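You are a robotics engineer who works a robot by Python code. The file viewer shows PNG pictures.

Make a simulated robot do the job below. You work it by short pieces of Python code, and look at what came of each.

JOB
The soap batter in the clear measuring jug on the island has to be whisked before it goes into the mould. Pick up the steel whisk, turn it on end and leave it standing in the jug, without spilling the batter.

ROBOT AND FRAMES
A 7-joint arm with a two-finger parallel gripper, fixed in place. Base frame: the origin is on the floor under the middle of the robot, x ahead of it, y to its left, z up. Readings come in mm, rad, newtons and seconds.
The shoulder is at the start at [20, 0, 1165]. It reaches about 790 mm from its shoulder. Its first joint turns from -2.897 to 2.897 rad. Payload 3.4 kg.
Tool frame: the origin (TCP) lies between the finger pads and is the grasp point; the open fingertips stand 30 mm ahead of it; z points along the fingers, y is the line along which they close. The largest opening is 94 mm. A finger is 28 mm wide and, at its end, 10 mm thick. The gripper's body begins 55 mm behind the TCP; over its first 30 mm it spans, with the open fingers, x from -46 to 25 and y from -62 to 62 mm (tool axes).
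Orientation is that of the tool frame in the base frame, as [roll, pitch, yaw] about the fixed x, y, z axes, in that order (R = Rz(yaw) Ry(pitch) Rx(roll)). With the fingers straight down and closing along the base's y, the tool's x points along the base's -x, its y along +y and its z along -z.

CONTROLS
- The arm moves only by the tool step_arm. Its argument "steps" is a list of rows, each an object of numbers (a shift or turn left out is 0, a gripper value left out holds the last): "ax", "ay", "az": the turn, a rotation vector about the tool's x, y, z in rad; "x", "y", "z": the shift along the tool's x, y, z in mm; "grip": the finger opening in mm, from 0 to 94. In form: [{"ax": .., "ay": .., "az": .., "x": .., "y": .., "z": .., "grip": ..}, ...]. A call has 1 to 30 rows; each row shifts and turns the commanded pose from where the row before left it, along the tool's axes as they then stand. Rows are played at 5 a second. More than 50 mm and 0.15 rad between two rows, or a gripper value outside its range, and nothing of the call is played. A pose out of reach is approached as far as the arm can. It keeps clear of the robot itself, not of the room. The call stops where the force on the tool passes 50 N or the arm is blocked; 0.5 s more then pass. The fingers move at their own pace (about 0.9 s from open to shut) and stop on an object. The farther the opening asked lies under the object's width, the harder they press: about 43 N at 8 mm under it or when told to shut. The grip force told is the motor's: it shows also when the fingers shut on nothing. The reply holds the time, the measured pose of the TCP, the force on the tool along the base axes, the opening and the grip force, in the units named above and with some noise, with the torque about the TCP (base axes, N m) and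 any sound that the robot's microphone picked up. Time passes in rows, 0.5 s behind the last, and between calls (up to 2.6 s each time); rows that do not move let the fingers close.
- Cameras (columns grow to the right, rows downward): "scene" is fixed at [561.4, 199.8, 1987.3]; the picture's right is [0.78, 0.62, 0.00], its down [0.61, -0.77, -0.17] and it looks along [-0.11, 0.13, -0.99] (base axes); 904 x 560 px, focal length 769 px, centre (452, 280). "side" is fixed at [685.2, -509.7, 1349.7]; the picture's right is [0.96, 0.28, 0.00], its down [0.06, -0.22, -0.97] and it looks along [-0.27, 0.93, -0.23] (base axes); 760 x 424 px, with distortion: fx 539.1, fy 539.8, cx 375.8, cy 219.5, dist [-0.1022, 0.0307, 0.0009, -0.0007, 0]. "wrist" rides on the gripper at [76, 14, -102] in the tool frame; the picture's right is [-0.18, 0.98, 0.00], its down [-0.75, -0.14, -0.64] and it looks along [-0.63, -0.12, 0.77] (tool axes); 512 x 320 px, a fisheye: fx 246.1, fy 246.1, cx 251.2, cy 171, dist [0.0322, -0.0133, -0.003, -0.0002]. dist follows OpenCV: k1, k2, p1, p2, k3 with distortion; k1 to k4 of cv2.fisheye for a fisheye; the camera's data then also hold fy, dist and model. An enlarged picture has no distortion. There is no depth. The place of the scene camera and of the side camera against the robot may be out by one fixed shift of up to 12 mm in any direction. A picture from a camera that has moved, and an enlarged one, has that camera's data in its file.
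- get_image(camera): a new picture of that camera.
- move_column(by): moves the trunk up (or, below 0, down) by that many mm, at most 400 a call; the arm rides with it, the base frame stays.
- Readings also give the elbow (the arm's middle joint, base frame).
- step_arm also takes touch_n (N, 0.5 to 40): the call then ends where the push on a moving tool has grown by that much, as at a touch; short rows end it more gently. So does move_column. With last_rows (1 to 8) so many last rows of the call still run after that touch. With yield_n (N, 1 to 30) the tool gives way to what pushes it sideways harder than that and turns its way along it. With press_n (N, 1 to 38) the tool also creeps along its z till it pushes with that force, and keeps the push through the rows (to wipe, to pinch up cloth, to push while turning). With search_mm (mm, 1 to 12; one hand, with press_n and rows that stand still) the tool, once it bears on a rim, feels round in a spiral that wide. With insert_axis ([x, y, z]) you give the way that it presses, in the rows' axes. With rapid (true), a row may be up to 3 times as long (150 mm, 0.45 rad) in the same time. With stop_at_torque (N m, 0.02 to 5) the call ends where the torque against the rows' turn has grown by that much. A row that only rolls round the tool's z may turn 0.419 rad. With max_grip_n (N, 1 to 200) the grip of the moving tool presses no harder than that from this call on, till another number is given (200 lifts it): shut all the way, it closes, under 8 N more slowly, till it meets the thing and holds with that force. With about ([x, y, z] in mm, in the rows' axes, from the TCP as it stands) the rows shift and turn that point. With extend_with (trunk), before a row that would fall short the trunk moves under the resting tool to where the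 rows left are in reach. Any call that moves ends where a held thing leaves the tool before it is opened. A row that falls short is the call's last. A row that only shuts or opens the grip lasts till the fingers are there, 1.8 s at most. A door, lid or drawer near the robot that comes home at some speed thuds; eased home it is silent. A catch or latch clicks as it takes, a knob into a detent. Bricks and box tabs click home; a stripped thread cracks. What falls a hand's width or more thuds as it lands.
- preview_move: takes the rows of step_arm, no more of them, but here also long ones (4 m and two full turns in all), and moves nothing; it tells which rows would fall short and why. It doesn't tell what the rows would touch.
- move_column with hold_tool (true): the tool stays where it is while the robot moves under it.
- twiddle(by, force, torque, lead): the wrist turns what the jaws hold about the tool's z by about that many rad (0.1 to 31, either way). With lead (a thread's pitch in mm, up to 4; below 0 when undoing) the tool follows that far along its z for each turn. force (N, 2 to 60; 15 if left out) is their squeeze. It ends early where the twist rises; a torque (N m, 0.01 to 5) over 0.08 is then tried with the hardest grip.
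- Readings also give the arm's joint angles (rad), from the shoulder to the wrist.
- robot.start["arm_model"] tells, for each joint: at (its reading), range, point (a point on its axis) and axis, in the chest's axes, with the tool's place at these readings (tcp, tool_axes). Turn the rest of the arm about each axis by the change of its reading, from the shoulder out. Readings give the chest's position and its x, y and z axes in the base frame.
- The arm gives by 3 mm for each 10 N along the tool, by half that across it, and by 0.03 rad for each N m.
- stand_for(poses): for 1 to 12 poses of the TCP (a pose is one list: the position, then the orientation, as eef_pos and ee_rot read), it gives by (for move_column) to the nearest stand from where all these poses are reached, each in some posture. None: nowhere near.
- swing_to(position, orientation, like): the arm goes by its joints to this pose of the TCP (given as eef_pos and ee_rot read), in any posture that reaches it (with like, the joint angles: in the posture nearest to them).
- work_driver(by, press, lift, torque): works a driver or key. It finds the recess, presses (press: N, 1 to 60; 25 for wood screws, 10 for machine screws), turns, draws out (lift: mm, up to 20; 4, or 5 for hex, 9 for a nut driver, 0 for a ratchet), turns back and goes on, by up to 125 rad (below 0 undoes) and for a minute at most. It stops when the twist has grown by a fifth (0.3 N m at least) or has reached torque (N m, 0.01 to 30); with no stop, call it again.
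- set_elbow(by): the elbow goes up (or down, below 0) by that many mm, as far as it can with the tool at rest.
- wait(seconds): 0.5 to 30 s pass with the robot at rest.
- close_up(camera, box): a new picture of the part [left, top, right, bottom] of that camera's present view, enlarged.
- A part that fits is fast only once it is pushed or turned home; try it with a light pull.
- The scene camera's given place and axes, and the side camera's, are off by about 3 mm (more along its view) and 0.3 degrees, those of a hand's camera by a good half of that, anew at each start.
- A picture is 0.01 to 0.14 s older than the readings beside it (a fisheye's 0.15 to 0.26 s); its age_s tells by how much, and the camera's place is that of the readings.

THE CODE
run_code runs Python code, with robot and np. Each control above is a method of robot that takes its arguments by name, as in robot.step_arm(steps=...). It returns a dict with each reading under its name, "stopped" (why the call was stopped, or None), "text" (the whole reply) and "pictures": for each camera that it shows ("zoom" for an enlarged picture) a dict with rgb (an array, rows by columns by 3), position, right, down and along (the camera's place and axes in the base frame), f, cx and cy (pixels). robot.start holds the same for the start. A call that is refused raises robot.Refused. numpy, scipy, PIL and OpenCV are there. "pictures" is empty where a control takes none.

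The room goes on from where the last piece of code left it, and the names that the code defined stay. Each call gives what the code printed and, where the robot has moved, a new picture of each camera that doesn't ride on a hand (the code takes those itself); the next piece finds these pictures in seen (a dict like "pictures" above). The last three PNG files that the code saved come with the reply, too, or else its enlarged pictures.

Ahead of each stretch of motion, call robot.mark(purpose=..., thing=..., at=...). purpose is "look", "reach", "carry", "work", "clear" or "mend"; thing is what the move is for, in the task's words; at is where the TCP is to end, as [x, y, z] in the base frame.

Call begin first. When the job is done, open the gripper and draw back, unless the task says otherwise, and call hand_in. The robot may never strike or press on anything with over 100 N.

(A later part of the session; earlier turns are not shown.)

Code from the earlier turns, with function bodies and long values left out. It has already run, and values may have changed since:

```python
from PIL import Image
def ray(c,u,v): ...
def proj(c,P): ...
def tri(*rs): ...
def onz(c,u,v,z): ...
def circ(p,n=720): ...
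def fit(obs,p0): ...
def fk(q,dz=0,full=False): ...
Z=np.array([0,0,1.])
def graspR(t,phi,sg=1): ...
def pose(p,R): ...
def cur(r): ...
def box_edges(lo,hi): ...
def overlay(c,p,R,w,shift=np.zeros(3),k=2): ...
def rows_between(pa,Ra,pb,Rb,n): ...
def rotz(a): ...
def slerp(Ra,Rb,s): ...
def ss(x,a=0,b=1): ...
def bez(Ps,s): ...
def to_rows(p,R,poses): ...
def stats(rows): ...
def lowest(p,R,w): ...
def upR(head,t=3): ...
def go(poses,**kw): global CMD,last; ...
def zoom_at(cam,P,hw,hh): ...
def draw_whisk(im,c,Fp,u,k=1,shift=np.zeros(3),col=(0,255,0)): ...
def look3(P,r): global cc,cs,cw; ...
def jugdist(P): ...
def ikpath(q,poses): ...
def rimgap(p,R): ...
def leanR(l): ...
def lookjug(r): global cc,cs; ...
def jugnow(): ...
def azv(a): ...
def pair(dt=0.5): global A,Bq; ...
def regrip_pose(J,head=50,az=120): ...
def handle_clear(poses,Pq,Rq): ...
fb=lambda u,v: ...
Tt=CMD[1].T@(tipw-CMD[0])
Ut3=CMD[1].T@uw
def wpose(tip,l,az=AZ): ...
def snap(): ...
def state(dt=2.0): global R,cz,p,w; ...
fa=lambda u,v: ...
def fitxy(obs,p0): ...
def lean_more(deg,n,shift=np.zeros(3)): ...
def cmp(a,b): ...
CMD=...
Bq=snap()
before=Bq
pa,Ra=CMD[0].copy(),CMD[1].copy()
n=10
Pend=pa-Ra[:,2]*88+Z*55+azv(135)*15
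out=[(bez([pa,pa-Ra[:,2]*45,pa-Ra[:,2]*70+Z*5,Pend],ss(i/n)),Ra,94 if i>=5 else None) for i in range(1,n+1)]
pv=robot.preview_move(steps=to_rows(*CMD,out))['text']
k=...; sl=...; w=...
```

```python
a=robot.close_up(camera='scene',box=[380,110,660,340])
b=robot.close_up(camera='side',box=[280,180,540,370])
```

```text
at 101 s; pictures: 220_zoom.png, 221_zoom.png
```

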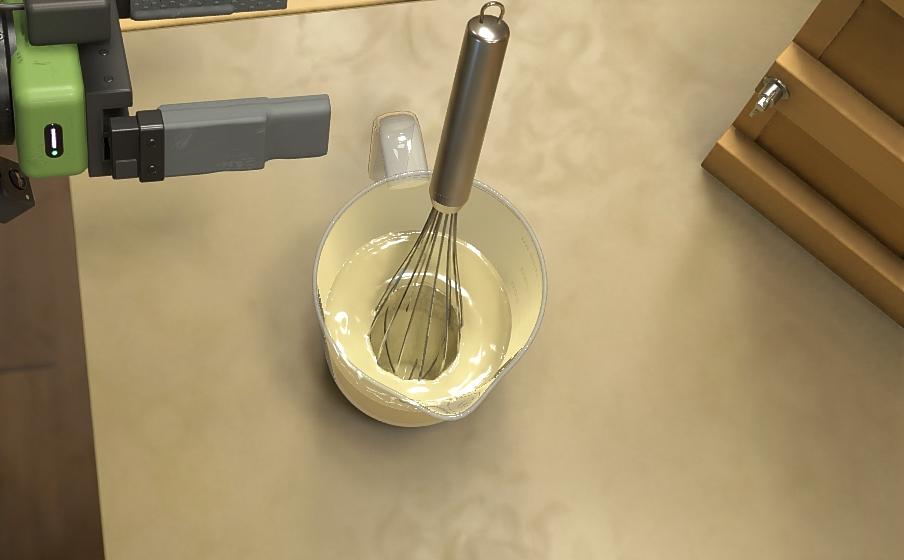

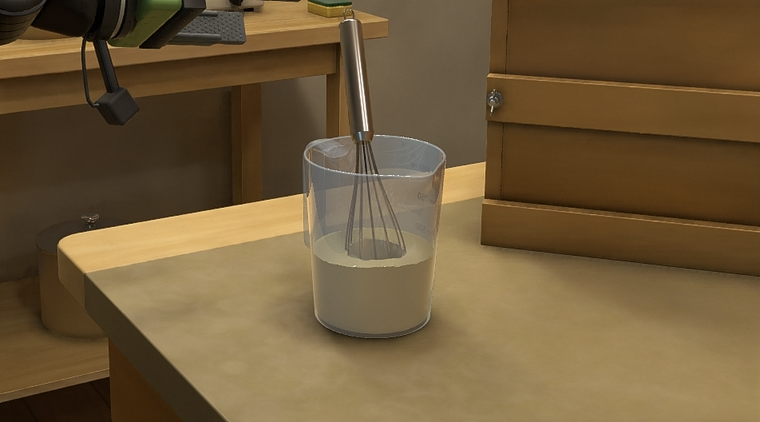

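Request:
hand_in()

```text
Handed in.
```

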